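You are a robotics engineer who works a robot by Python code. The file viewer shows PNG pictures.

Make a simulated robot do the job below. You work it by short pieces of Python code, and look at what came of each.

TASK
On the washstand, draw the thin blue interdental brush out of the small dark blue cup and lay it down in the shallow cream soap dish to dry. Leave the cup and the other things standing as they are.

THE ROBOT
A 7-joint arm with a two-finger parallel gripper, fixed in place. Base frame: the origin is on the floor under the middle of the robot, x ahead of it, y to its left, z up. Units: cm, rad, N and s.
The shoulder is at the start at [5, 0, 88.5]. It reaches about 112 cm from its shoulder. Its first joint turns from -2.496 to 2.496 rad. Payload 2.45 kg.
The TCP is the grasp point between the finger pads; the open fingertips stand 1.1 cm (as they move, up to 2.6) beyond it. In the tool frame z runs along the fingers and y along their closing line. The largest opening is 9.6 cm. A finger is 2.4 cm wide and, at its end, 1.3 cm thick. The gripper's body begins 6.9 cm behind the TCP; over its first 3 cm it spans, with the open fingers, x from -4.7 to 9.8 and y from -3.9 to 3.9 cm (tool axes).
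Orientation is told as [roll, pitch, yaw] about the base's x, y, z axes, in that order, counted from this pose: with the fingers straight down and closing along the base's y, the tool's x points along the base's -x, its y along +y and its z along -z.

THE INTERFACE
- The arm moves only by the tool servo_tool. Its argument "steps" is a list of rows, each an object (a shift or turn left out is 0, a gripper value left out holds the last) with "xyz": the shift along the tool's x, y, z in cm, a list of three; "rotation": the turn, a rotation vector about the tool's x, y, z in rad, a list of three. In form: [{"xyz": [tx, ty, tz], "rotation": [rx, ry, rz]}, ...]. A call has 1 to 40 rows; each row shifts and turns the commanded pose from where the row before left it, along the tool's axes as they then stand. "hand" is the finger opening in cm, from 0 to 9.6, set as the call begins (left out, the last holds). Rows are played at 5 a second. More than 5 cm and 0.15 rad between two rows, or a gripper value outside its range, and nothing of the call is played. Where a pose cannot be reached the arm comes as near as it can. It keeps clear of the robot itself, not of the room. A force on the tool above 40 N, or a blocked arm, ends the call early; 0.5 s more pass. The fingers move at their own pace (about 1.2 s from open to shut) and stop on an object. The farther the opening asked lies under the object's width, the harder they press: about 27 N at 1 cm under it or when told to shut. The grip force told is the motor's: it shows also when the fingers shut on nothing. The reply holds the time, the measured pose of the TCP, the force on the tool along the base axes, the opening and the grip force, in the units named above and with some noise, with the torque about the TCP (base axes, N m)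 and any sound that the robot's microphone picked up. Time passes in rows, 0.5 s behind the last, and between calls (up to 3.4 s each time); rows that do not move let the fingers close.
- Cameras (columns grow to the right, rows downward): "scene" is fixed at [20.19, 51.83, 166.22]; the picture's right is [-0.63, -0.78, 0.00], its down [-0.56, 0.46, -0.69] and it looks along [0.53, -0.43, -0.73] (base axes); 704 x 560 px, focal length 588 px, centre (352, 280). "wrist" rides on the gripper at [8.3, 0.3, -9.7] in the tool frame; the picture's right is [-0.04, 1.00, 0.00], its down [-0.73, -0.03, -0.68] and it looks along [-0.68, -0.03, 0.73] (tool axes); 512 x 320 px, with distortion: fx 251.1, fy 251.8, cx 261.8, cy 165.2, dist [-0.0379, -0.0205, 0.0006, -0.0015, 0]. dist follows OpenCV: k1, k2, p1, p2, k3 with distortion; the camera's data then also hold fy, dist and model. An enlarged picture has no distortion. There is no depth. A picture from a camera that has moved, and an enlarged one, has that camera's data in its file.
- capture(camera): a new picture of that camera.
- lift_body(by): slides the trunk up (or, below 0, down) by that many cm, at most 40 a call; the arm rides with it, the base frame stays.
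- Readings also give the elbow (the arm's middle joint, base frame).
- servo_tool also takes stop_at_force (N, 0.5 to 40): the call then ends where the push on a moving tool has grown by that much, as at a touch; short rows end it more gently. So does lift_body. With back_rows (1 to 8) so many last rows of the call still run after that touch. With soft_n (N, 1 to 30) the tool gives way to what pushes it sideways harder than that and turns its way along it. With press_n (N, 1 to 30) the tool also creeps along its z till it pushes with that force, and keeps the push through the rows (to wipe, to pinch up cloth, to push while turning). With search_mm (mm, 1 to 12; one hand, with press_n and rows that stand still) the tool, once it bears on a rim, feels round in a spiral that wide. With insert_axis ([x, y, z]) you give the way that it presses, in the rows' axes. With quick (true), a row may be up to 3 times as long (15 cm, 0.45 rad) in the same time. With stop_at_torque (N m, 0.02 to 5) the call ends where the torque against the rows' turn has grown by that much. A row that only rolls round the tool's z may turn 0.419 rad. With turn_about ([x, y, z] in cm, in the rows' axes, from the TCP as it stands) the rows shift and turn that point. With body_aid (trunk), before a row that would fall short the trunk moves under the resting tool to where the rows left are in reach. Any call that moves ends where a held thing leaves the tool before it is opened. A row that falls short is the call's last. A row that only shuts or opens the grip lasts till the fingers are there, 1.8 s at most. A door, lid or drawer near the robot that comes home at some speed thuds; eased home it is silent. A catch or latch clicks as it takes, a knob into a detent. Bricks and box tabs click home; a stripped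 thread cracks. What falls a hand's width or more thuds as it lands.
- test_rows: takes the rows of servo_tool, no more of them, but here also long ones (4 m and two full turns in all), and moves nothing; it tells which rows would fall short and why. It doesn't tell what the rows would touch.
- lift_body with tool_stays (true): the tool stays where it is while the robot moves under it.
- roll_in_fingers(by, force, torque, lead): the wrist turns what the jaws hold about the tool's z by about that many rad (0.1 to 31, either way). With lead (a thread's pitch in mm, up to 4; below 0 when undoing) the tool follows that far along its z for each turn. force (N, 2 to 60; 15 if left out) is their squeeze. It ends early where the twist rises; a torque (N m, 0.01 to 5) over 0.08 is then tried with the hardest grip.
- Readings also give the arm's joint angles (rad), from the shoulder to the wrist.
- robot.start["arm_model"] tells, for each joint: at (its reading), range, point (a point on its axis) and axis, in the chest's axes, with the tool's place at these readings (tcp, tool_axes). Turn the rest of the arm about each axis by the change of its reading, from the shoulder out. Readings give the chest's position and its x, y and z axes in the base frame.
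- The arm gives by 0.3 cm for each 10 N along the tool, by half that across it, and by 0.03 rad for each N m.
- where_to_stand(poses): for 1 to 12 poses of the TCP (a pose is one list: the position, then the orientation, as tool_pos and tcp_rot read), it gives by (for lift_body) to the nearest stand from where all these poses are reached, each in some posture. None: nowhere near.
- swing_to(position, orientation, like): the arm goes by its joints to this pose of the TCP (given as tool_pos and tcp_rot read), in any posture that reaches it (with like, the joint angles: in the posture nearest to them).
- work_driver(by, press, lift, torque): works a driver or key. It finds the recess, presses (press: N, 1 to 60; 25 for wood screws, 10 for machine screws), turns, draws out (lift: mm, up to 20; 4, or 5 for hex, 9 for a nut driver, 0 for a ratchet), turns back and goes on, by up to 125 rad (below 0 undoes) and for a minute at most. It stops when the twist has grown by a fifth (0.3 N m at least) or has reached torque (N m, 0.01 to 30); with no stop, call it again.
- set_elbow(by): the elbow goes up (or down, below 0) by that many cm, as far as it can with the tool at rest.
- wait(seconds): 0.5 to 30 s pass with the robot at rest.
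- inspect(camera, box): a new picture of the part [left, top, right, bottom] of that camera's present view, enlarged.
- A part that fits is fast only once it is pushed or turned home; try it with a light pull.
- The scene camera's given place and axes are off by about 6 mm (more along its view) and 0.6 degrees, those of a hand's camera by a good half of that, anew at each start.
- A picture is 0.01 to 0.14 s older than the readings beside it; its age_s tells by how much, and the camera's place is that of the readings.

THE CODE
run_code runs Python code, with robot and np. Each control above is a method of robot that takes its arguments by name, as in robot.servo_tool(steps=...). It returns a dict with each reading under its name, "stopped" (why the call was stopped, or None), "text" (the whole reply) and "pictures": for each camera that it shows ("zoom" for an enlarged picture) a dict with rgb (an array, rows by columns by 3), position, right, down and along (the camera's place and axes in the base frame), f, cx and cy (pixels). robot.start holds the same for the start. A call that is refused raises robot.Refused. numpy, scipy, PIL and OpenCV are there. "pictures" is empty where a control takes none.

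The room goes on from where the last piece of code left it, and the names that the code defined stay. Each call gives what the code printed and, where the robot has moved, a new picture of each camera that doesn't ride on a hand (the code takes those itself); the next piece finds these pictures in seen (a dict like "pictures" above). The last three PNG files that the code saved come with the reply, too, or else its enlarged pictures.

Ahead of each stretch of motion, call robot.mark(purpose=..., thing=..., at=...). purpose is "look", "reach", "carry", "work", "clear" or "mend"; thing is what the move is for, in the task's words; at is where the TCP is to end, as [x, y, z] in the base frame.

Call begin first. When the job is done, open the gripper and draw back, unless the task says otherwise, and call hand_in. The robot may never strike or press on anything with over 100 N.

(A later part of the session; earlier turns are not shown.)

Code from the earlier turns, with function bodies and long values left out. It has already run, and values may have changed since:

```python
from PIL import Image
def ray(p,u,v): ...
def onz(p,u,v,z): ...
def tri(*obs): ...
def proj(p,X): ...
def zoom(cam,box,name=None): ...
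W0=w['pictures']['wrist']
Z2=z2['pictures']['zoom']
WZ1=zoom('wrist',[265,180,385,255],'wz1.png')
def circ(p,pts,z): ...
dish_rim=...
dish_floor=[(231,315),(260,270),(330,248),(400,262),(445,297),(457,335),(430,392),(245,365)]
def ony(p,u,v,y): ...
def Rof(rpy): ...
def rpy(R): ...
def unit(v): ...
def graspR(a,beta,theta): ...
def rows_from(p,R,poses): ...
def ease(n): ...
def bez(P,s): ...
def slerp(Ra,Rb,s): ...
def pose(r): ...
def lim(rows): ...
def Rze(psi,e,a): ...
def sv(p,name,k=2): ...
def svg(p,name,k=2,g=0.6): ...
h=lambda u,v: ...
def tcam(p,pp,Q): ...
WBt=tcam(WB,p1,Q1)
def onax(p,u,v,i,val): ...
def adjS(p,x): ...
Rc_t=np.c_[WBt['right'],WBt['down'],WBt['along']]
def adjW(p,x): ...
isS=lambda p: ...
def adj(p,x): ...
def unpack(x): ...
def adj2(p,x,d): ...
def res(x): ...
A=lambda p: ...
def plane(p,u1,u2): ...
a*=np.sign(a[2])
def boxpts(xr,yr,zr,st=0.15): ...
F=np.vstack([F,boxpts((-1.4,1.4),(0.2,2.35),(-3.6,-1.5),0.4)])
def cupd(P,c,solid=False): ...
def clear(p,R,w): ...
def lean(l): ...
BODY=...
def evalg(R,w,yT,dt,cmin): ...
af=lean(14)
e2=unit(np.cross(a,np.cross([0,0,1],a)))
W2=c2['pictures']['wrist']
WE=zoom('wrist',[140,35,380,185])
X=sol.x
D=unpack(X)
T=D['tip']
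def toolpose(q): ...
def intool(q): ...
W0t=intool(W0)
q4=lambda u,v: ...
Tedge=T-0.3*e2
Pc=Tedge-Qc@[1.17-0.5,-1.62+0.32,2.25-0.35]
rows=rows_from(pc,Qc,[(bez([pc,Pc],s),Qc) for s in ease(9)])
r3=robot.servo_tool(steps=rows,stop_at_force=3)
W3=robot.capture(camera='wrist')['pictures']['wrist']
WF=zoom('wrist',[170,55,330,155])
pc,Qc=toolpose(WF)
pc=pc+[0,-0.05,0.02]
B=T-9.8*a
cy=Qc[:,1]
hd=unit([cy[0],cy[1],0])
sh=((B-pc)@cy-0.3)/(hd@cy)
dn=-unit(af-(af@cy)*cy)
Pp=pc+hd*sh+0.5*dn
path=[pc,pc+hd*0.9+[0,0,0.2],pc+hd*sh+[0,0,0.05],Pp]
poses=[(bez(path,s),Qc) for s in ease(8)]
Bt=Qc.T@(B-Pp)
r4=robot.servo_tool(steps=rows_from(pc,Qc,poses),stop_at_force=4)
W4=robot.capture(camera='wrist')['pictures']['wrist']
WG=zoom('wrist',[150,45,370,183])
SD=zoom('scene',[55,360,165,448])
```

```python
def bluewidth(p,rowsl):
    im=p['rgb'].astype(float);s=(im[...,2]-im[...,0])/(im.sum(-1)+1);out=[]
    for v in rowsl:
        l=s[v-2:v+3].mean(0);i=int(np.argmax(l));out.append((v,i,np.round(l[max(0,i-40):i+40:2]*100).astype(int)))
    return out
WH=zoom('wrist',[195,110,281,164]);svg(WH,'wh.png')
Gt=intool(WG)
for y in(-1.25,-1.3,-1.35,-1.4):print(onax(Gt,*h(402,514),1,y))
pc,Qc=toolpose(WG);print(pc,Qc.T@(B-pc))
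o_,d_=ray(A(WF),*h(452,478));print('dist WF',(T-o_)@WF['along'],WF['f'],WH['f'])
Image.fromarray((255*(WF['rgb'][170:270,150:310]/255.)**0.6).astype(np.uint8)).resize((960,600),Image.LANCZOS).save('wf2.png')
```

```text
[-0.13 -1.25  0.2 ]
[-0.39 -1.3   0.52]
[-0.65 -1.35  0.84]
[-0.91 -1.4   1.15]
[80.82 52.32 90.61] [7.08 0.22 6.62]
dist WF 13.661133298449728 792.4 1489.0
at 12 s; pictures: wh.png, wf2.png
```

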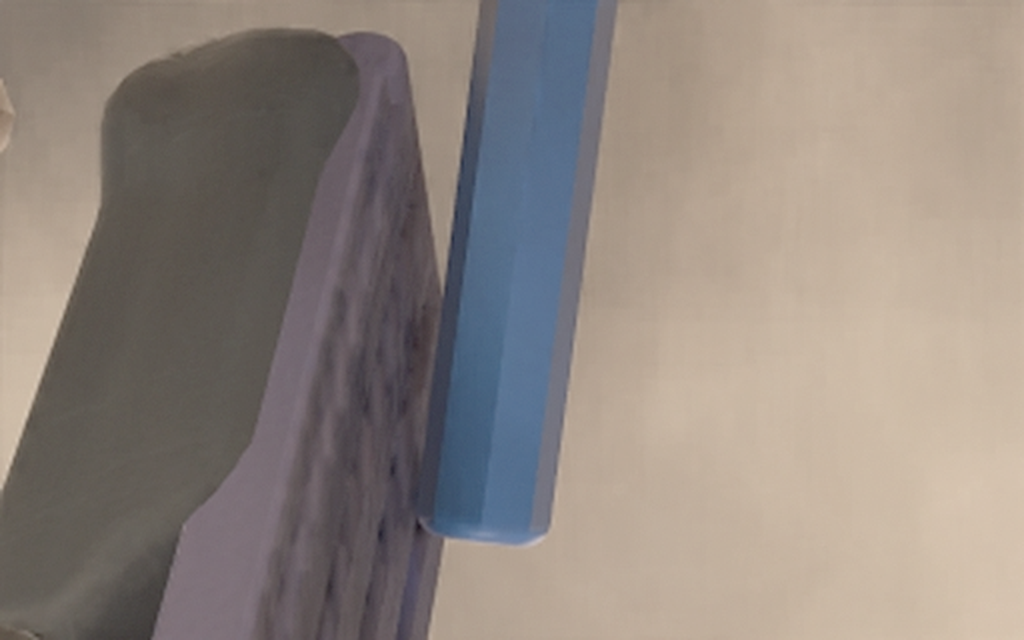

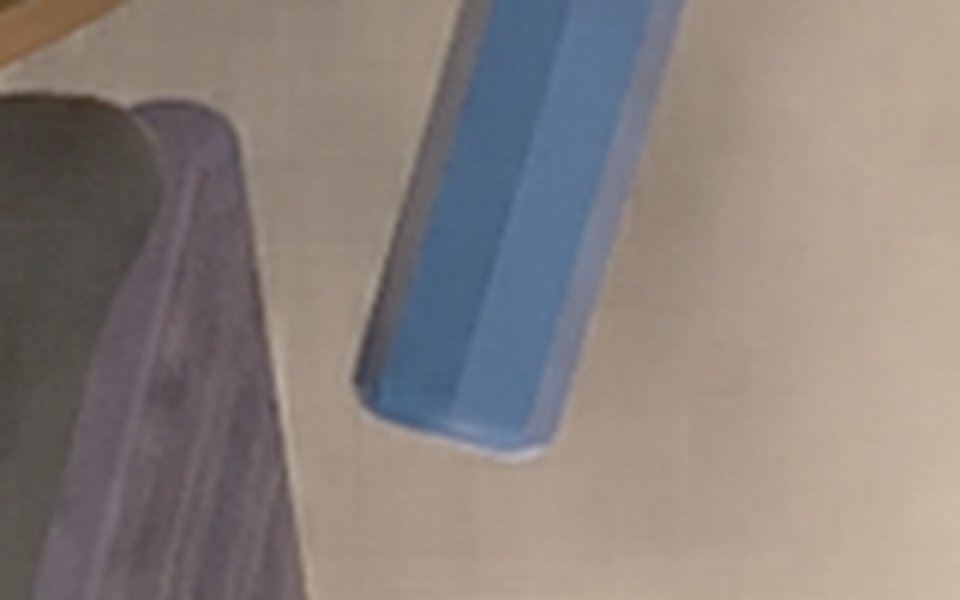

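```python
robot.mark(purpose='reach',thing='thin blue interdental brush',at=[float(v) for v in Pp])
r5=robot.servo_tool(steps=[{'xyz':[0,0,0]}],hand=0);print(r5['text'])
W5=robot.capture(camera='wrist')['pictures']['wrist']
WI=zoom('wrist',[150,45,370,183]);svg(WI,'wi.png');svg(W5,'w5.png')
```

```text
clock: 13.4
tool_pos: [80.51, 52.38, 90.59]
tcp_rot: [0.409, -0.904, -0.218]
ft_force: [-0.9, 0.2, -0.2]
mean force: [0.0, -0.3, 0.32]
moment: [0.01, -0.01, 0.01]
gripper_width: 0.61
grip_force: 25.7
joint angles: [-0.281, 0.532, -0.297, -0.016, -0.665, 0.283, 1.131]
elbow: [44.67, 30.19, 105.9]
joints allow a turn about the tool's z of: [2.269, -4.189]
trunk travel left (down, up): [-54.5, 9.5]
chest position: [-0.05, 0.14, 97.05]
chest axes: [[1.0, 0.0, 0.0], [0.0, 1.0, -0.0003], [0.0, 0.0003, 1.0]]
at 13 s; pictures: scene, wi.png, w5.png
```

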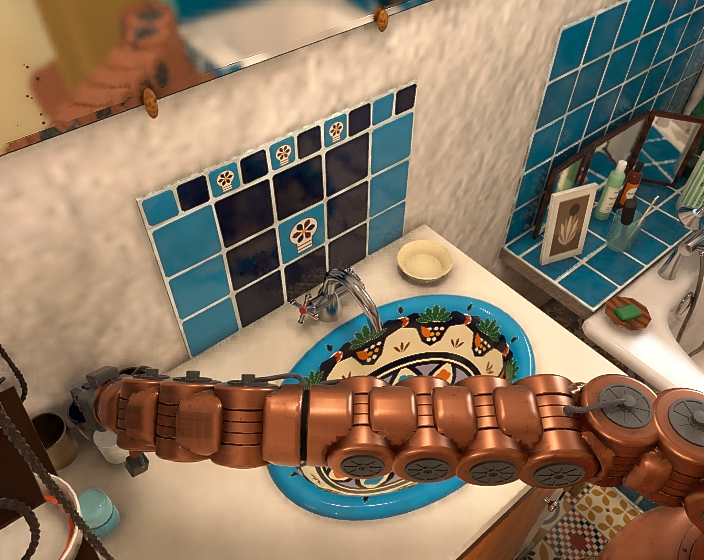

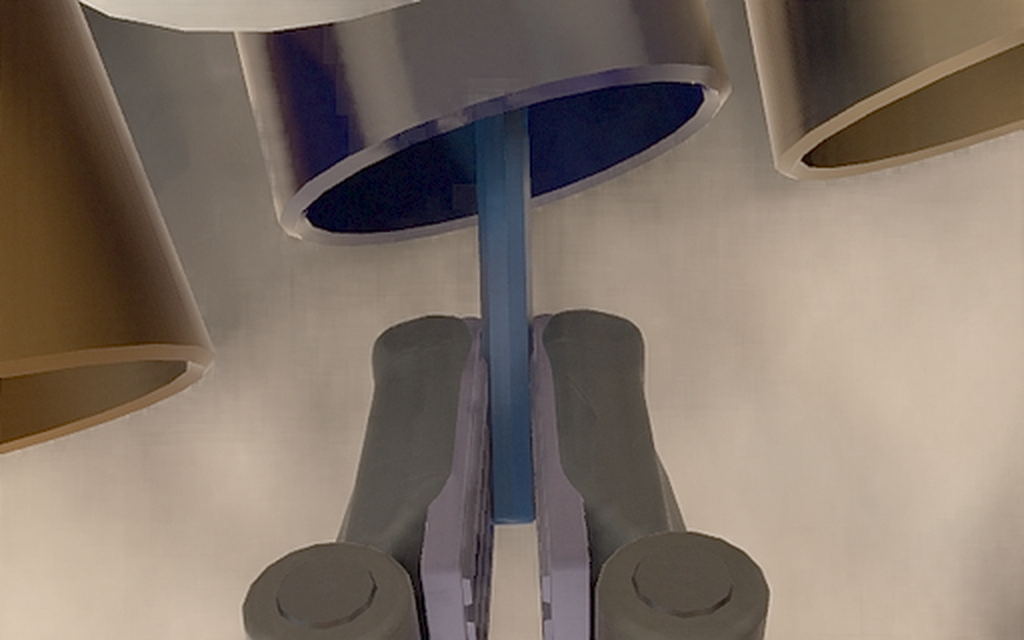

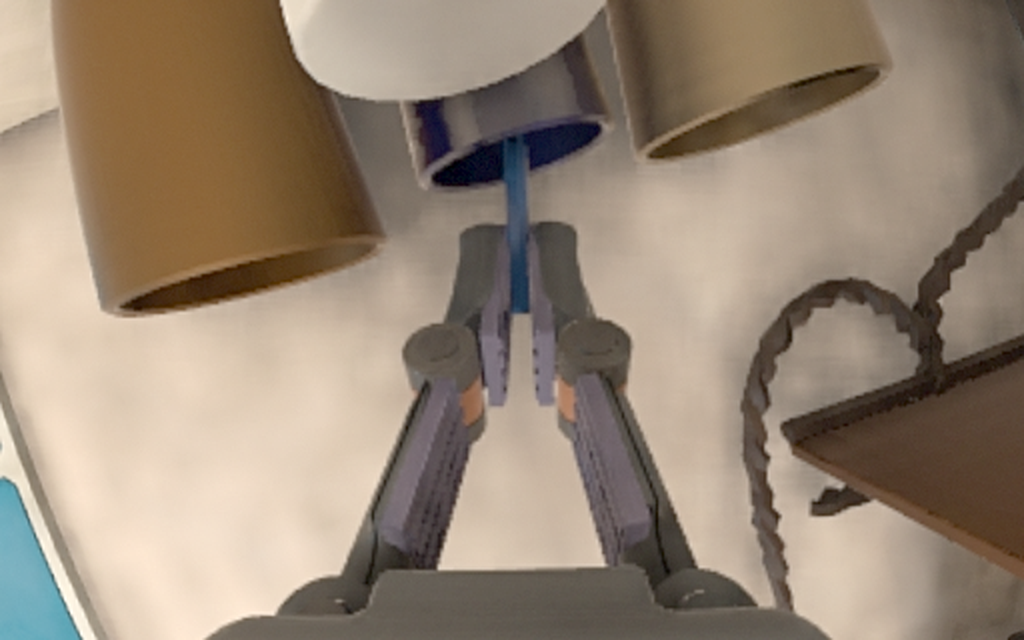

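```python
pc,Qc=toolpose(WI)
Pl=pc-dn*11+[-1.0,-0.5,0]
path=[pc,pc-dn*5,pc-dn*9,Pl]
poses=[(bez(path,s),Qc) for s in ease(10)]
rows=rows_from(pc,Qc,poses)
t=robot.test_rows(steps=rows);print(t['text'])
assert 'every row' in t['text']
robot.mark(purpose='carry',thing='thin blue interdental brush',at=[float(v) for v in Pl])
r6=robot.servo_tool(steps=rows);print(r6['text'])
W6=robot.capture(camera='wrist')['pictures']['wrist']
WJ=zoom('wrist',[176,0,336,100]);svg(WJ,'wj.png');svg(W6,'w6.png')
SE=zoom('scene',[20,350,180,480]);svg(SE,'se.png',1,0.8)
```

```text
every row is in reach
clock: 15.8
tool_pos: [79.93, 49.26, 101.42]
tcp_rot: [0.407, -0.904, -0.218]
ft_force: [0.2, 0.1, 0.7]
moment: [-0.03, 0.0, -0.01]
gripper_width: 0.61
grip_force: 25.6
joint angles: [-0.199, 0.431, -0.323, 0.037, -0.443, 0.286, 1.07]
elbow: [43.54, 27.48, 116.19]
joints allow a turn about the tool's z of: [2.269, -4.014]
trunk travel left (down, up): [-54.5, 9.5]
chest position: [-0.05, 0.14, 97.05]
chest axes: [[1.0, 0.0, 0.0], [0.0, 1.0, -0.0003], [0.0, 0.0003, 1.0]]
at 16 s; pictures: scene, wj.png, w6.png, se.png
```

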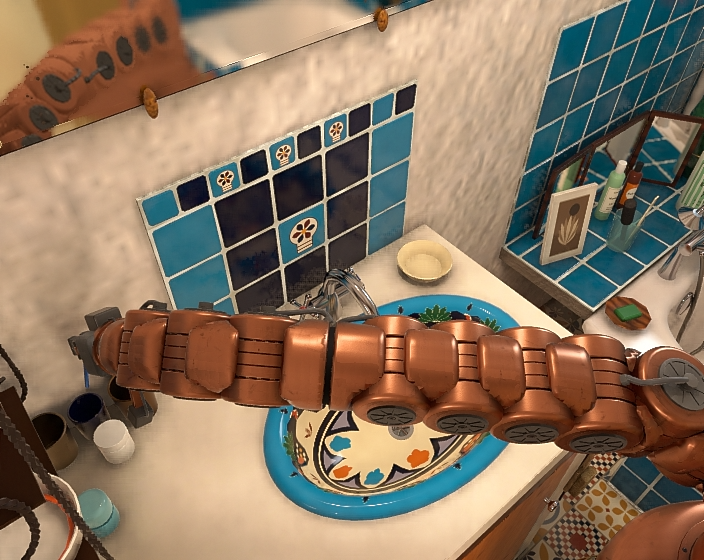

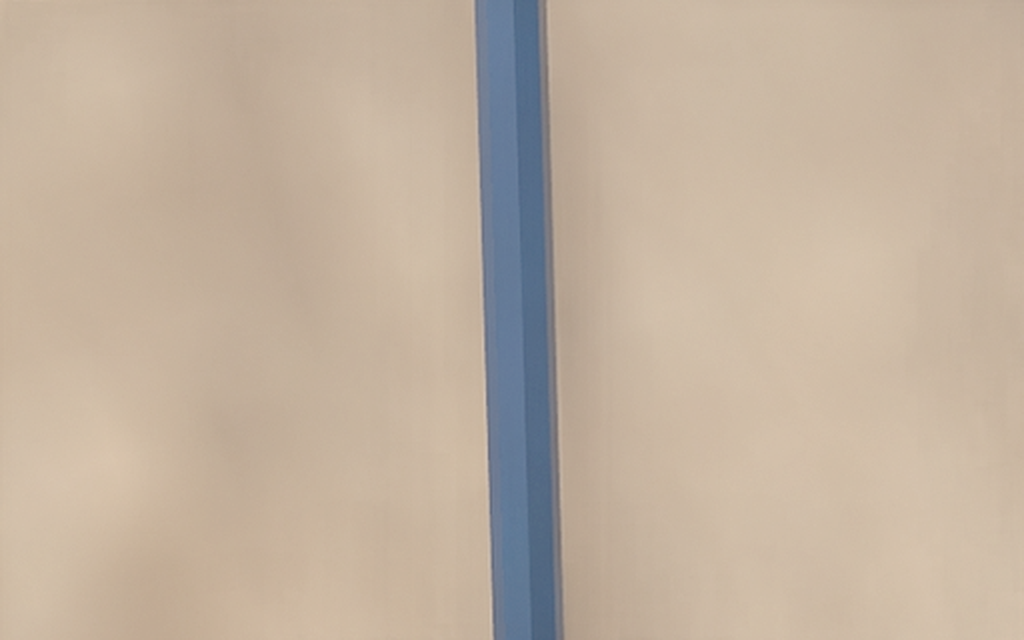

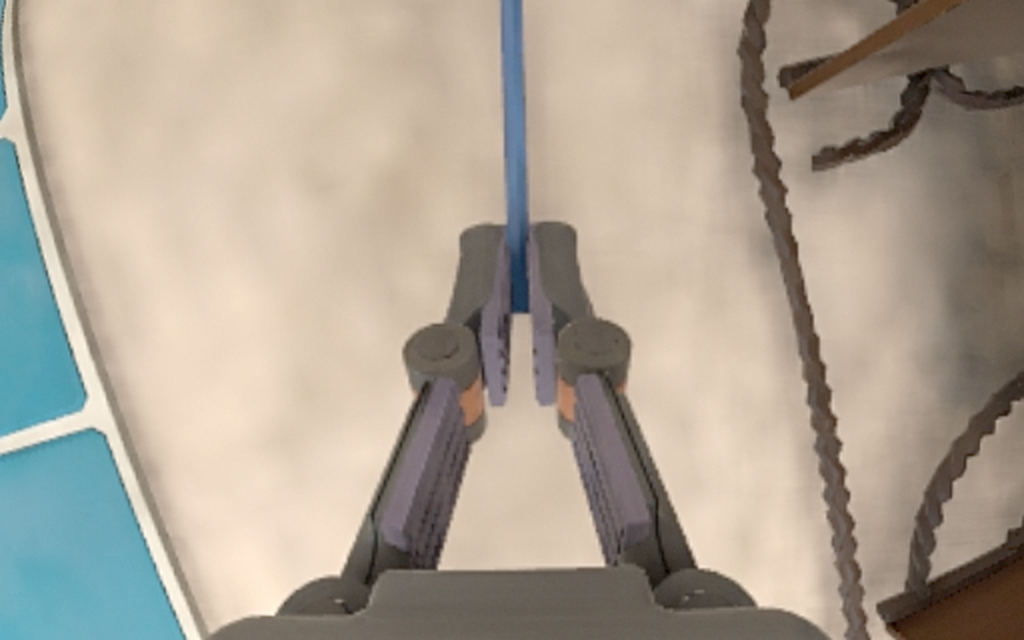

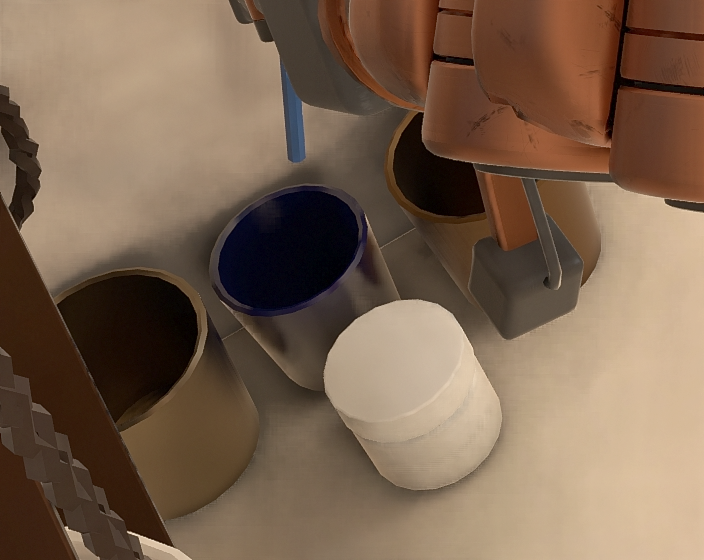

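```python
pc,Qc=toolpose(WJ)
SEt=tcam(adjS(SE,X[:6]),pc,Qc)
o_,d_=ray(SEt,297,158)
for y in(-.4,-.2,0,.2,.4):print('far end',o_+d_*(y-o_[1])/d_[1])
Jt=intool(WJ)
for uv,wd in[((511,5),72),((529,635),71)]:
    o_,d_=ray(Jt,*h(*uv));dep=0.625/(wd/2/WJ['f']);print(o_+d_*dep/(d_@Jt['along']))
print(onax(intool(WI),*h(514,523),0,-0.7))
fw=[(203,150),(215,176),(250,189),(290,189),(330,175),(358,152),(363,130)]
for z in(80.9,81.1,81.3,81.5):print(z,circ(A(Z2),dish_floor,z)[0],circ(A(WZ1),fw,z)[0])
Tt=np.array([-0.72,0,0.78]);Bt=np.array([7.1,0,6.7]);dt=unit(Bt-Tt)
def layR(alpha,inc):
    al,i=np.radians([alpha,inc]);u=np.array([np.cos(i)*np.cos(al),np.cos(i)*np.sin(al),-np.sin(i)])
    y=np.array([np.sin(al),-np.cos(al),0])
    return np.c_[u,y,np.cross(u,y)]@np.c_[dt,[0,1,0],np.cross(dt,[0,1,0])].T
Rl=layR(70,13);print(Rl.T)
DC=D['dish'][:2];ua=np.array([np.cos(np.radians(70)),np.sin(np.radians(70)),0])
Bw=np.r_[DC,82.85]+4.65*ua
Pd=Bw-Rl@Bt;print('lay TCP',Pd,'low corner',Pd+Rl@[-1.2,0,2.55],'tip',Pd+Rl@Tt)
Pa=Pd+[0,0,4.0]
path=[pc,[72,30,106],[70,-8,112],Pa+[0,-1.5,14],Pa]
ss=ease(30)
poses=[(bez(path,s),slerp(Qc,Rl,min(1,s/0.9))) for s in ss]
rows=rows_from(pc,Qc,poses);print(lim(rows))
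rod=np.array([Tt+(Bt-Tt)*k for k in np.linspace(0,1,12)])
ALL=np.vstack([F[::7]+[0,.3,0],(F[::7]+[0,.3,0])*[1,-1,1],BODY,rod])
def boxd(P,lo,hi):return np.linalg.norm(np.maximum(np.maximum(np.array(lo)-P,P-np.array(hi)),0),axis=1).min()
print('tap',min(min(boxd(ALL@Q.T+q,[62,8,80],[81,13,96.5]),boxd(ALL@Q.T+q,[72,2.5,80],[81,18,91])) for q,Q in poses),'wall',min(84.2-(ALL@Q.T+q)[:,0].max() for q,Q in poses),'brown',min(cupd(ALL@Q.T+q,D['brown'],True) for q,Q in poses))
print(robot.test_rows(steps=rows+rows_from(Pa,Rl,[(Pd,Rl)]))['text'])
```

```text
far end [ 7.49 -0.4   7.87]
far end [ 7.32 -0.2   7.14]
far end [7.14 0.   6.4 ]
far end [6.97 0.2  5.67]
far end [6.79 0.4  4.94]
[ 5.84 -0.01  6.2 ]
[ 1.69 -0.01  2.71]
[-0.7  -0.01  0.67]
80.9 [ 75.03 -12.22   3.63] [ 75.28 -11.73   3.63]
81.1 [ 74.9  -12.07   3.62] [ 75.01 -11.82   3.61]
81.3 [ 74.77 -11.92   3.61] [ 74.74 -11.9    3.58]
81.5 [ 74.64 -11.77   3.6 ] [ 74.47 -11.99   3.56]
[[ 0.31  0.86  0.41]
 [ 0.94 -0.34  0.  ]
 [ 0.14  0.38 -0.91]]
lay TCP [ 73.29 -16.22  86.06] low corner [ 73.27 -16.27  83.24] tip [ 73.17 -16.54  85.06]
(np.float64(4.720178646610245), np.float64(0.11964525391429866))
tap 3.3821530676634177 wall 1.6091262373626734 brown 4.278893432200248
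every row is in reach
at 16 s; pictures: scene
```

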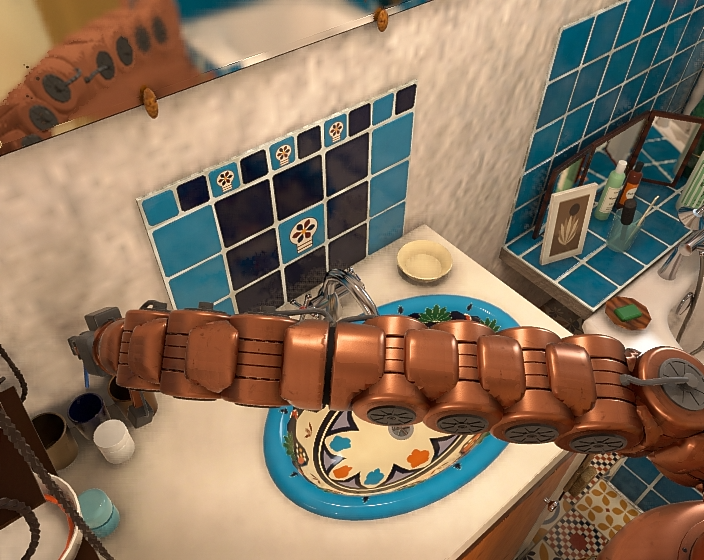

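```python
path=[pc,[71,30,107],[70,-8,113],Pa+[0,-1.5,14],Pa]
poses=[(bez(path,s),slerp(Qc,Rl,min(1,s/0.92))) for s in ease(31)]
rows=rows_from(pc,Qc,poses);print(lim(rows))
t=robot.test_rows(steps=rows);assert 'every row' in t['text'],t['text']
robot.mark(purpose='carry',thing='thin blue interdental brush',at=[float(v) for v in Pa])
r7=robot.servo_tool(steps=rows);print(r7['text'])
W7=robot.capture(camera='wrist')['pictures']['wrist'];svg(W7,'w7.png',2,0.9)
WK=zoom('wrist',[130,0,390,163]);svg(WK,'wk.png',2,1)
SF=zoom('scene',[370,200,490,296]);svg(SF,'sf.png',1,0.9)
print(Pa,toolpose(WK)[0])
```

```text
(np.float64(4.563181662229076), np.float64(0.11339735613314163))
clock: 22.4
tool_pos: [72.83, -16.4, 90.11]
tcp_rot: [0.003, 0.42, -1.919]
ft_force: [-0.4, -0.9, -0.1]
moment: [0.03, 0.03, -0.04]
gripper_width: 0.61
grip_force: 25.9
joint angles: [0.005, 0.405, 0.276, 0.075, 0.232, 0.55, 1.407]
elbow: [48.83, -16.71, 118.32]
joints allow a turn about the tool's z of: [1.571, -4.887]
trunk travel left (down, up): [-54.5, 9.5]
chest position: [-0.04, 0.11, 97.06]
chest axes: [[1.0, 0.0, -0.0001], [0.0, 1.0, 0.0], [0.0001, 0.0, 1.0]]
[ 73.29 -16.22  90.06] [ 72.98 -16.4   89.87]
at 22 s; pictures: scene, w7.png, wk.png, sf.png
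```

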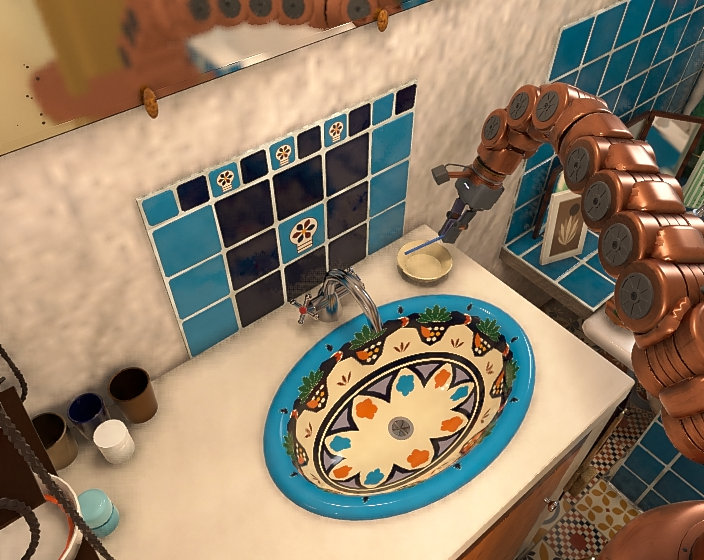

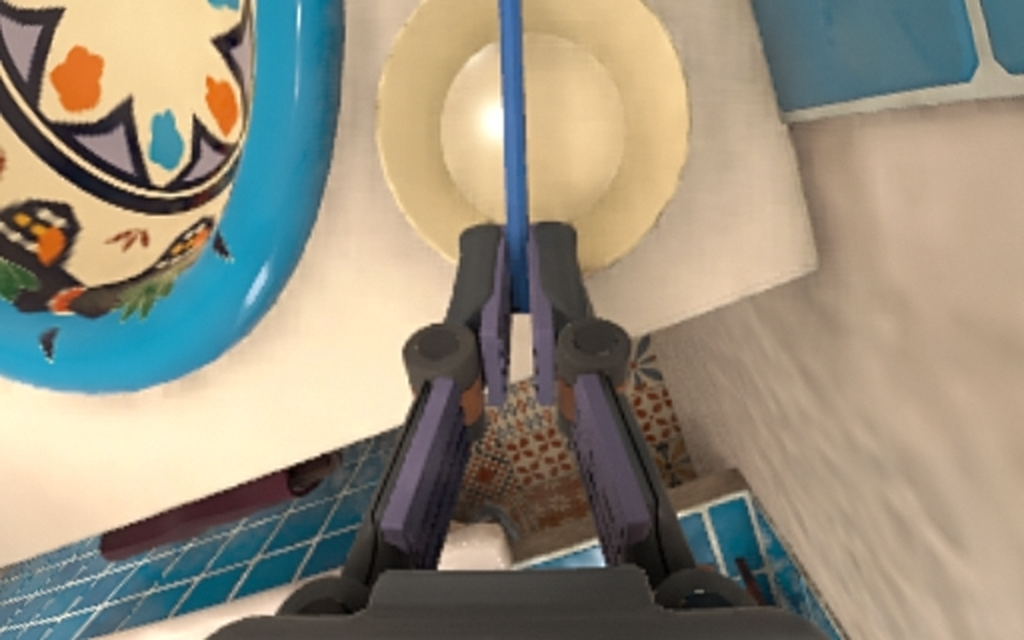

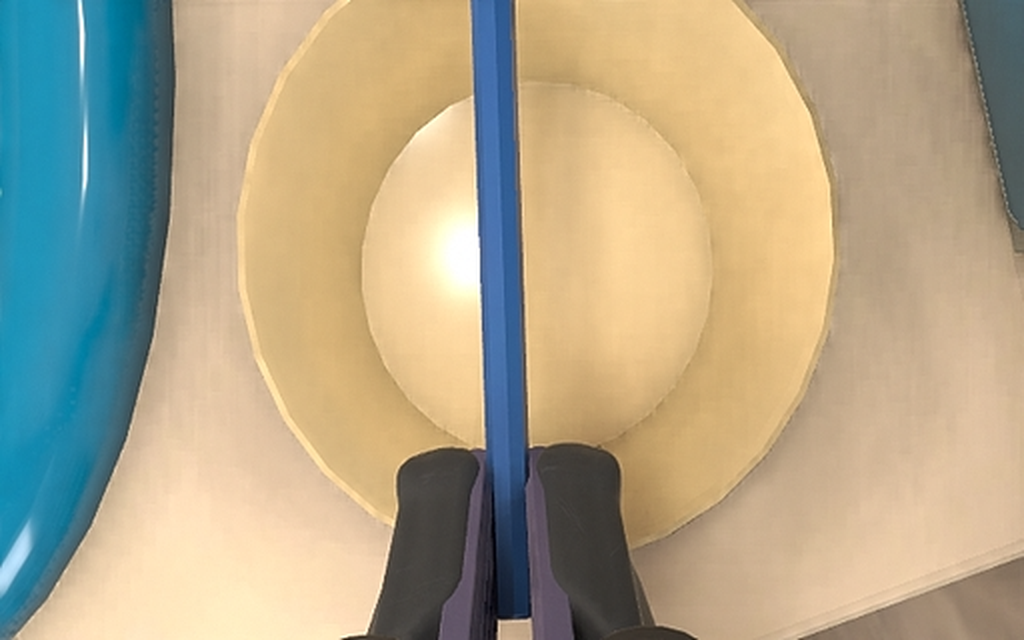

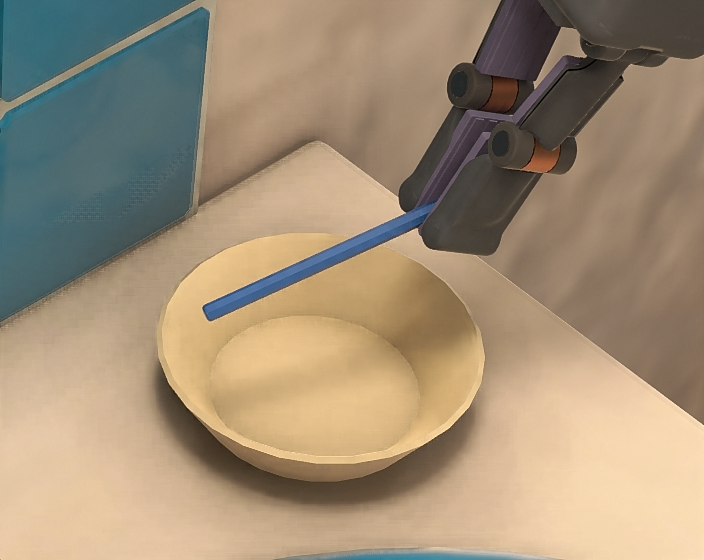

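```python
pc,Qc=toolpose(WK);K=adjW(WK,X[6:12])
rimk=[h(*q) for q in[(333,0),(281,70),(247,170),(237,225),(248,345),(285,420),(330,480),(385,523),(645,547),(720,500),(790,420),(825,320),(835,205),(805,95),(745,3)]]
flk=[h(*q) for q in[(362,265),(378,185),(420,128),(470,95),(545,82),(620,103),(680,160),(711,260),(695,345),(655,408),(615,440),(450,430),(395,375),(370,320)]]
for z in(83,83.2,83.4,83.6):print(z,circ(K,rimk,z),circ(A(Z2),dish_rim,z)[0])
for z in(80.9,81.1,81.3,81.5):print(z,circ(K,flk,z),circ(A(Z2),dish_floor,z)[0])
St=tcam(adjS(SF,X[:6]),pc,Qc)
print('knuckles',proj(St,[1.35,1.64,-2.5]),(459,82),proj(St,[1.35,-1.64,-2.5]),(500,142))
off=(proj(St,[1.35,1.64,-2.5])+proj(St,[1.35,-1.64,-2.5]))/2-np.array([479.5,112]);print(off)
for uv in[(207,313),(420,215)]:print(onax(St,*uv,1,0),onax(St,*(uv+off),1,0))
for uv in[(428,246),(492,254),(460,252)]:print('finger end',onax(St,*(uv+off),1,-1.3))
```

```text
83 (array([ 75.02, -12.22,   5.63]), np.float64(0.07104881188464862)) [ 75.11 -12.22   5.58]
83.2 (array([ 75.01, -12.23,   5.57]), np.float64(0.07030345637379742)) [ 74.97 -12.07   5.56]
83.4 (array([ 75.01, -12.25,   5.51]), np.float64(0.06955810082497837)) [ 74.84 -11.91   5.55]
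83.6 (array([ 75.  , -12.26,   5.45]), np.float64(0.0688127453068903)) [ 74.71 -11.76   5.53]
80.9 (array([ 75.07, -12.21,   3.65]), np.float64(0.07656161592100386)) [ 75.03 -12.22   3.63]
81.1 (array([ 75.06, -12.22,   3.61]), np.float64(0.07583812188428762)) [ 74.9  -12.07   3.62]
81.3 (array([ 75.06, -12.23,   3.58]), np.float64(0.07511462787381706)) [ 74.77 -11.92   3.61]
81.5 (array([ 75.05, -12.24,   3.54]), np.float64(0.07439113387563756)) [ 74.64 -11.77   3.6 ]
knuckles [460.61  81.92] (459, 82) [505.34 145.66] (500, 142)
[3.48 1.79]
[7.23 0.   6.82] [7.06 0.   6.88]
[1.31 0.   1.81] [1.13 0.   1.87]
finger end [ 1.34 -1.3   2.13]
finger end [-1.4  -1.3   2.14]
finger end [-0.07 -1.3   2.22]
at 22 s; pictures: none, as the robot has not moved
```

```python
Tt=np.array([-0.65,0,0.6]);Bt=np.array([7.08,0,6.85]);dt=unit(Bt-Tt);print(np.linalg.norm(Bt-Tt))
DC=np.array([75.03,-12.22])
def dishz(P):
    r=np.linalg.norm(P[...,:2]-DC,axis=-1);return np.interp(r,[3.6,5.42,5.58,5.6],[81.1,83.2,83.2,80.6])
for rf in(4.3,4.5,4.7):
  for inc in(9,10,11,12,13,14):
    R=layR(70,inc);u=R@dt;lowdir=unit(np.array([0,0,-1.])+u[2]*u)
    E=np.r_[DC,0]+rf*ua;E[2]=dishz(E)+0.1
    P=E-0.31*lowdir-R@Bt
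    FF=np.vstack([F+[0,.75,0],(F+[0,.75,0])*[1,-1,1]])+[0,0,.2];FF=FF@R.T+P
    print(rf,inc,P,'finger clear',round((FF[:,2]-dishz(FF)).min(),2),'tip',(P+R@Tt)[2].round(2),round(np.linalg.norm((P+R@Tt)[:2]-DC),2))
```

```text
9.94059354364718
4.3 9 [ 73.25 -17.11  84.71] finger clear -1.23 tip 83.87 5.47
4.3 10 [ 73.27 -17.07  84.88] finger clear -1.07 tip 84.04 5.44
4.3 11 [ 73.28 -17.02  85.04] finger clear -0.9 tip 84.21 5.4
4.3 12 [ 73.3  -16.97  85.21] finger clear -0.73 tip 84.38 5.36
4.3 13 [ 73.32 -16.91  85.37] finger clear -0.56 tip 84.55 5.32
4.3 14 [ 73.34 -16.86  85.53] finger clear -0.39 tip 84.71 5.27
4.5 9 [ 73.32 -16.92  84.94] finger clear -0.79 tip 84.1 5.27
4.5 10 [ 73.33 -16.88  85.11] finger clear -0.62 tip 84.27 5.24
4.5 11 [ 73.35 -16.83  85.27] finger clear -0.46 tip 84.44 5.2
4.5 12 [ 73.37 -16.78  85.44] finger clear -0.29 tip 84.61 5.16
4.5 13 [ 73.39 -16.73  85.6 ] finger clear -0.12 tip 84.78 5.12
4.5 14 [ 73.41 -16.67  85.76] finger clear 0.06 tip 84.94 5.07
4.7 9 [ 73.39 -16.74  85.17] finger clear -0.34 tip 84.33 5.07
4.7 10 [ 73.4  -16.69  85.34] finger clear -0.18 tip 84.5 5.04
4.7 11 [ 73.42 -16.64  85.5 ] finger clear -0.02 tip 84.67 5.0
4.7 12 [ 73.44 -16.59  85.67] finger clear 0.15 tip 84.84 4.96
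4.7 13 [ 73.46 -16.54  85.83] finger clear 0.32 tip 85.01 4.92
4.7 14 [ 73.48 -16.48  85.99] finger clear 0.5 tip 85.17 4.87
at 22 s; pictures: none, as the robot has not moved
```

```python
R=layR(70,12.7);u=R@dt;lowdir=unit(np.array([0,0,-1.])+u[2]*u)
E=np.r_[DC,0]+4.6*ua;E[2]=dishz(E)+0.15
Pd=E-0.31*lowdir-R@Bt;print(Pd)
poses=[(bez([pc,Pd+[0,0,2.2],Pd],s),slerp(Qc,R,s)) for s in ease(9)]
robot.mark(purpose='carry',thing='thin blue interdental brush',at=[float(v) for v in Pd])
r8=robot.servo_tool(steps=rows_from(pc,Qc,poses),stop_at_force=2.5);print(r8['text'])
WL=zoom('wrist',[120,0,400,175]);svg(WL,'wl.png',2,1)
SG=zoom('scene',[370,200,490,296]);svg(SG,'sg.png',1,0.9)
print(toolpose(WL)[0])
```

```text
[ 73.42 -16.65  85.72]
clock: 24.8
tool_pos: [73.23, -16.54, 85.89]
tcp_rot: [0.002, 0.46, -1.932]
ft_force: [0.3, -0.2, 1.3]
moment: [0.07, -0.04, 0.0]
gripper_width: 0.61
grip_force: 25.9
joint angles: [0.007, 0.428, 0.29, 0.08, 0.293, 0.529, 1.361]
elbow: [49.04, -17.44, 115.06]
joints allow a turn about the tool's z of: [1.571, -4.363]
trunk travel left (down, up): [-54.5, 9.5]
chest position: [-0.05, 0.11, 97.06]
chest axes: [[1.0, 0.0, 0.0], [0.0, 1.0, 0.0], [0.0, 0.0, 1.0]]
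[ 73.38 -16.7   85.85]
at 25 s; pictures: scene, wl.png, sg.png
```

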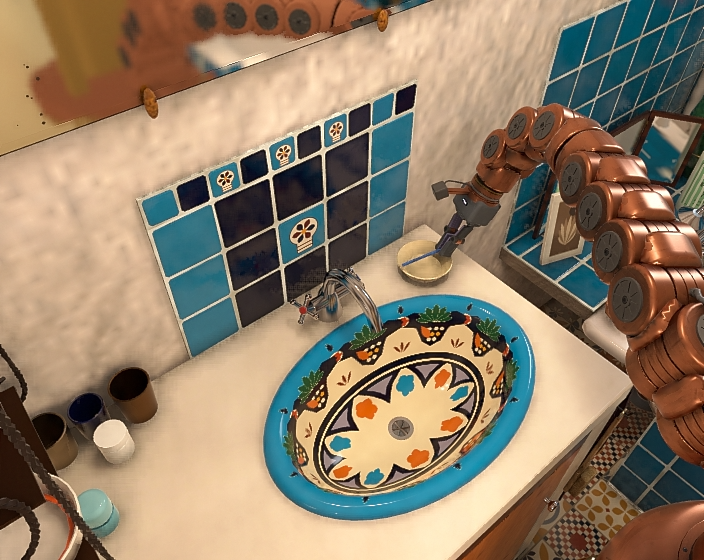

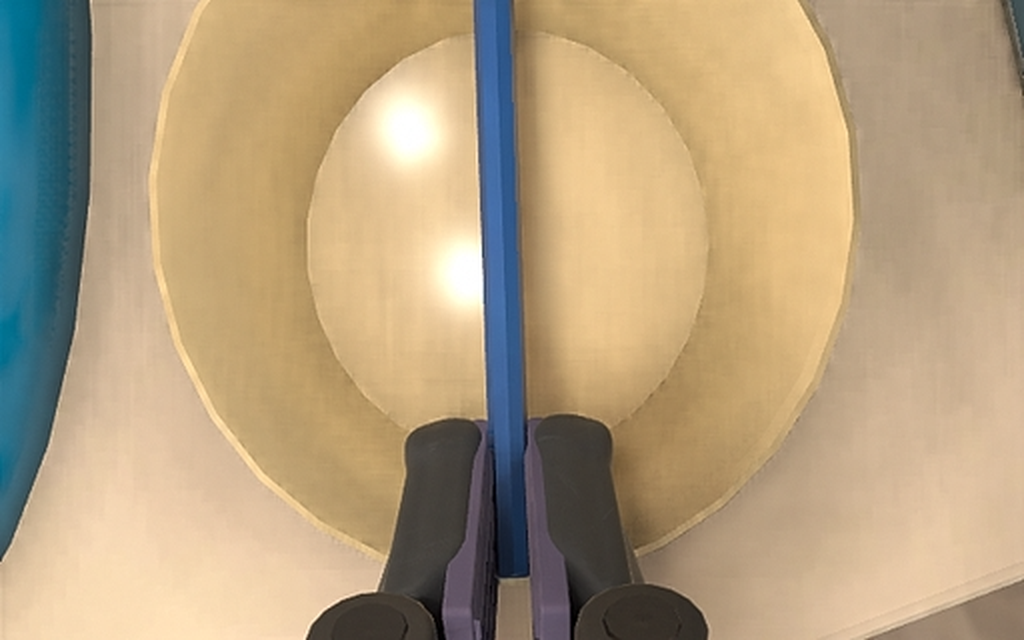

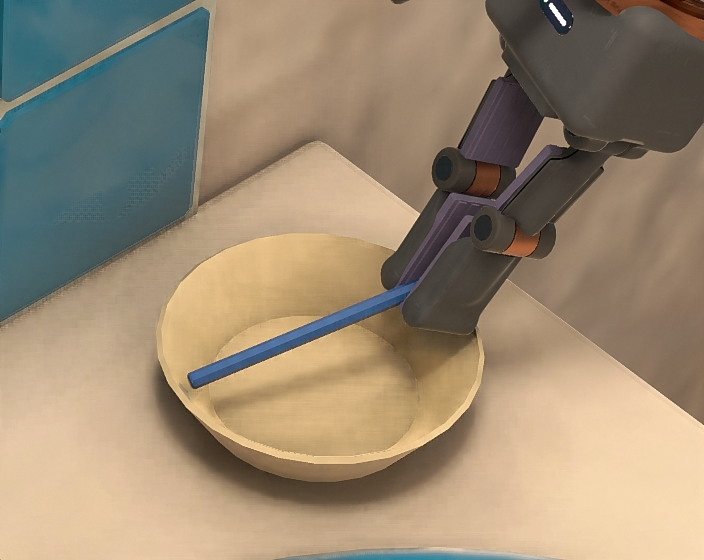

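```python
pc,Qc=toolpose(WL)
robot.mark(purpose='clear',thing='thin blue interdental brush',at=[float(v) for v in pc])
r9=robot.servo_tool(steps=[{'xyz':[0,0,0]}],hand=1.6);print(r9['text'])
WM=zoom('wrist',[120,0,400,175]);svg(WM,'wm.png',2,1)
SH=zoom('scene',[370,200,490,296]);svg(SH,'sh.png',1,0.9)
```

```text
clock: 25.4
tool_pos: [73.3, -16.64, 85.93]
tcp_rot: [0.001, 0.46, -1.931]
ft_force: [-0.1, 0.4, 2.3]
mean force: [-0.3, -0.08, 1.36]
moment: [-0.01, -0.03, -0.02]
gripper_width: 1.62
grip_force: 0.1
joint angles: [0.007, 0.428, 0.29, 0.08, 0.293, 0.529, 1.363]
elbow: [49.04, -17.44, 115.06]
joints allow a turn about the tool's z of: [1.571, -4.363]
trunk travel left (down, up): [-54.5, 9.5]
chest position: [-0.05, 0.11, 97.06]
chest axes: [[1.0, 0.0, 0.0], [0.0, 1.0, 0.0], [0.0, 0.0, 1.0]]
at 25 s; pictures: scene, wm.png, sh.png
```

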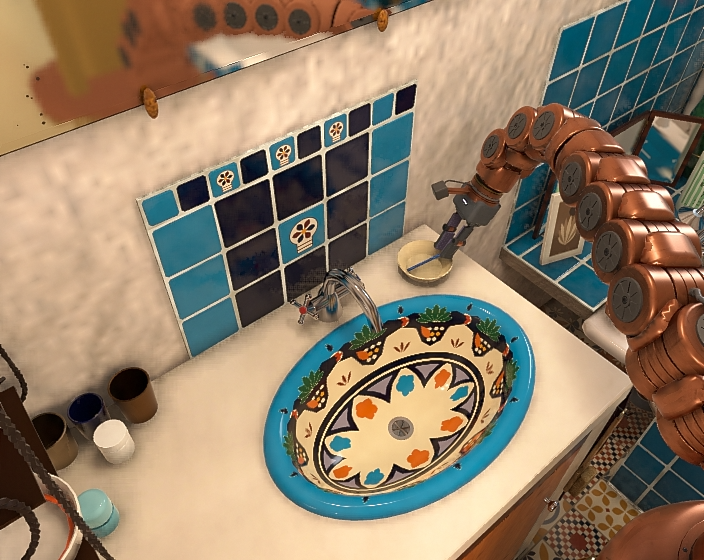

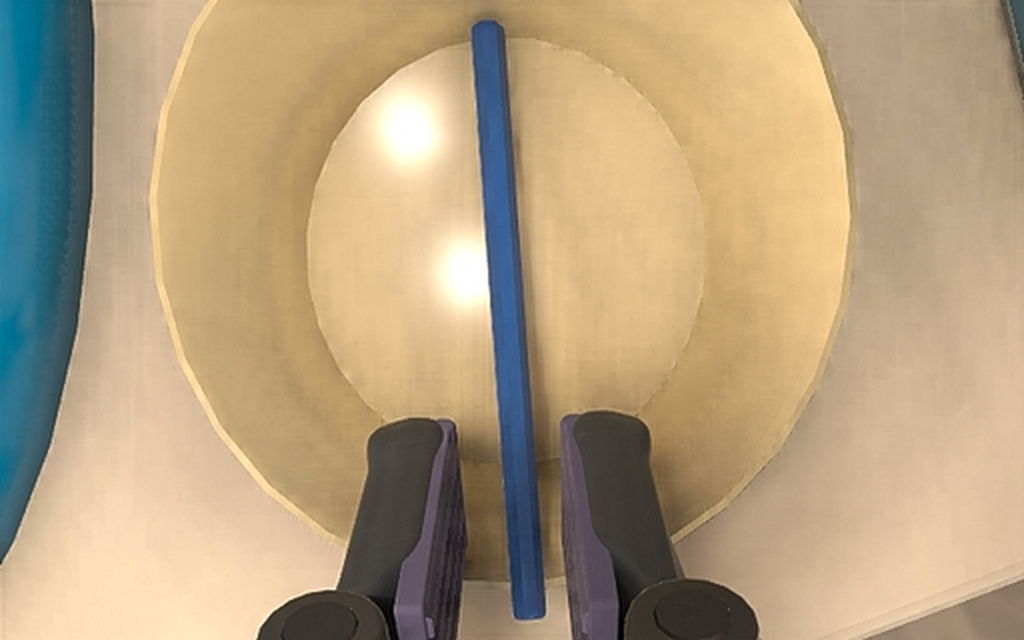

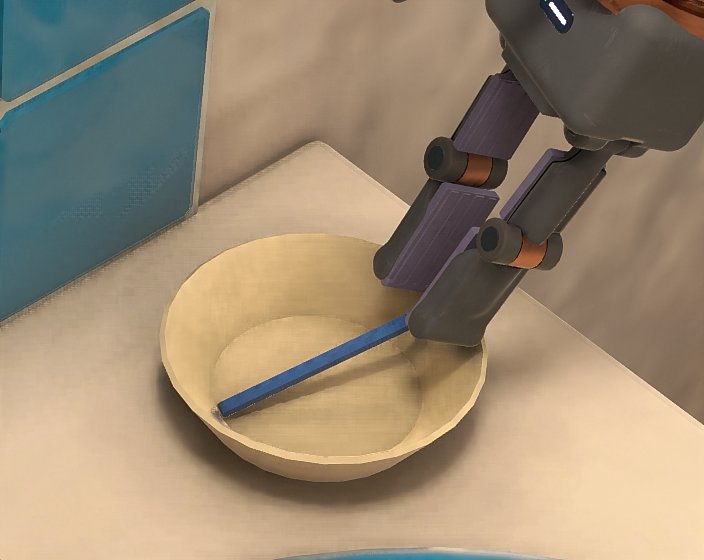

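```python
pc,Qc=toolpose(WM)
Pu=pc+[0,0,4];Pe=pc+[-7,-2,15]
robot.mark(purpose='clear',thing='thin blue interdental brush',at=[float(v) for v in Pe])
r10=robot.servo_tool(steps=rows_from(pc,Qc,[(pc+[0,0,z],Qc) for z in(0.2,0.7,1.6,2.8,4)]))
r11=robot.servo_tool(steps=rows_from(Pu,Qc,[(bez([Pu,Pu+[0,0,5],Pe],s),Qc) for s in ease(7)]),hand=9.6);print(r11['text'])
SI=zoom('scene',[370,215,480,303],'si.png');SJ=zoom('scene',[20,350,180,480],'sj.png')
W9=robot.capture(camera='wrist')['pictures']['wrist'];svg(W9,'w9.png',2,1)
```

```text
clock: 28.7
tool_pos: [66.34, -18.49, 101.07]
tcp_rot: [-0.003, 0.461, -1.929]
ft_force: [0.1, -0.1, -0.4]
moment: [0.03, 0.04, 0.03]
gripper_width: 9.64
grip_force: 0.1
joint angles: [0.056, 0.304, 0.295, 0.126, 0.106, 0.576, 1.415]
elbow: [42.15, -19.18, 127.53]
joints allow a turn about the tool's z of: [1.571, -4.363]
trunk travel left (down, up): [-54.5, 9.5]
chest position: [-0.04, 0.11, 97.06]
chest axes: [[1.0, 0.0, -0.0001], [0.0, 1.0, 0.0], [0.0001, 0.0, 1.0]]
at 29 s; pictures: scene, si.png, sj.png, w9.png
```

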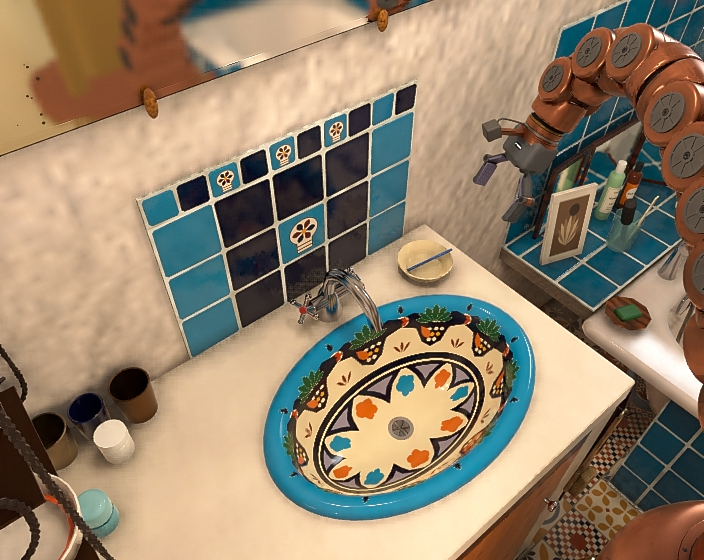

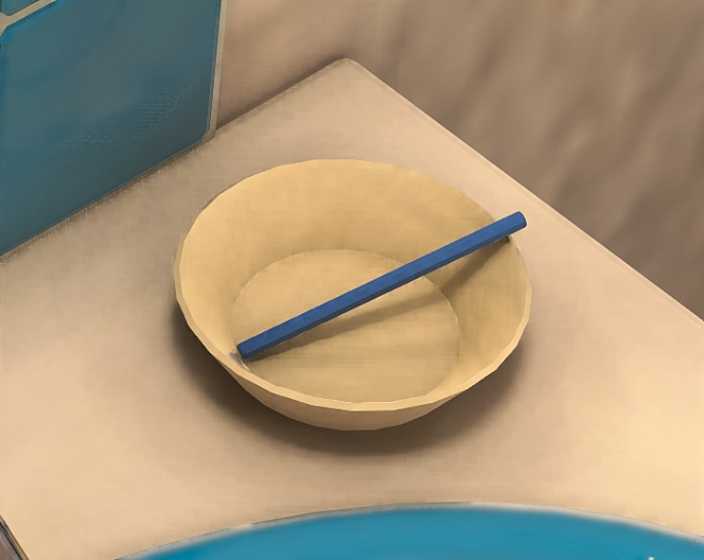

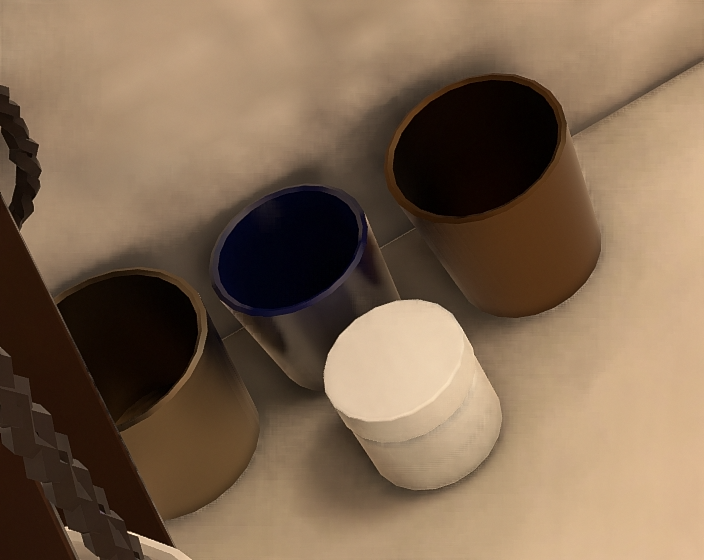

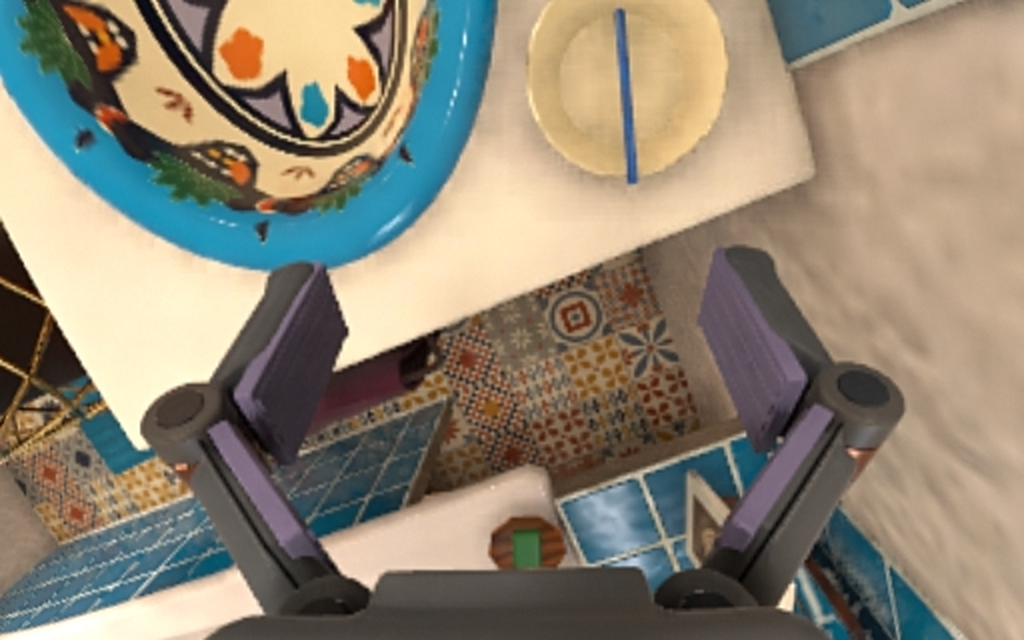

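Request:
hand_in()

```text
Handed in.
```

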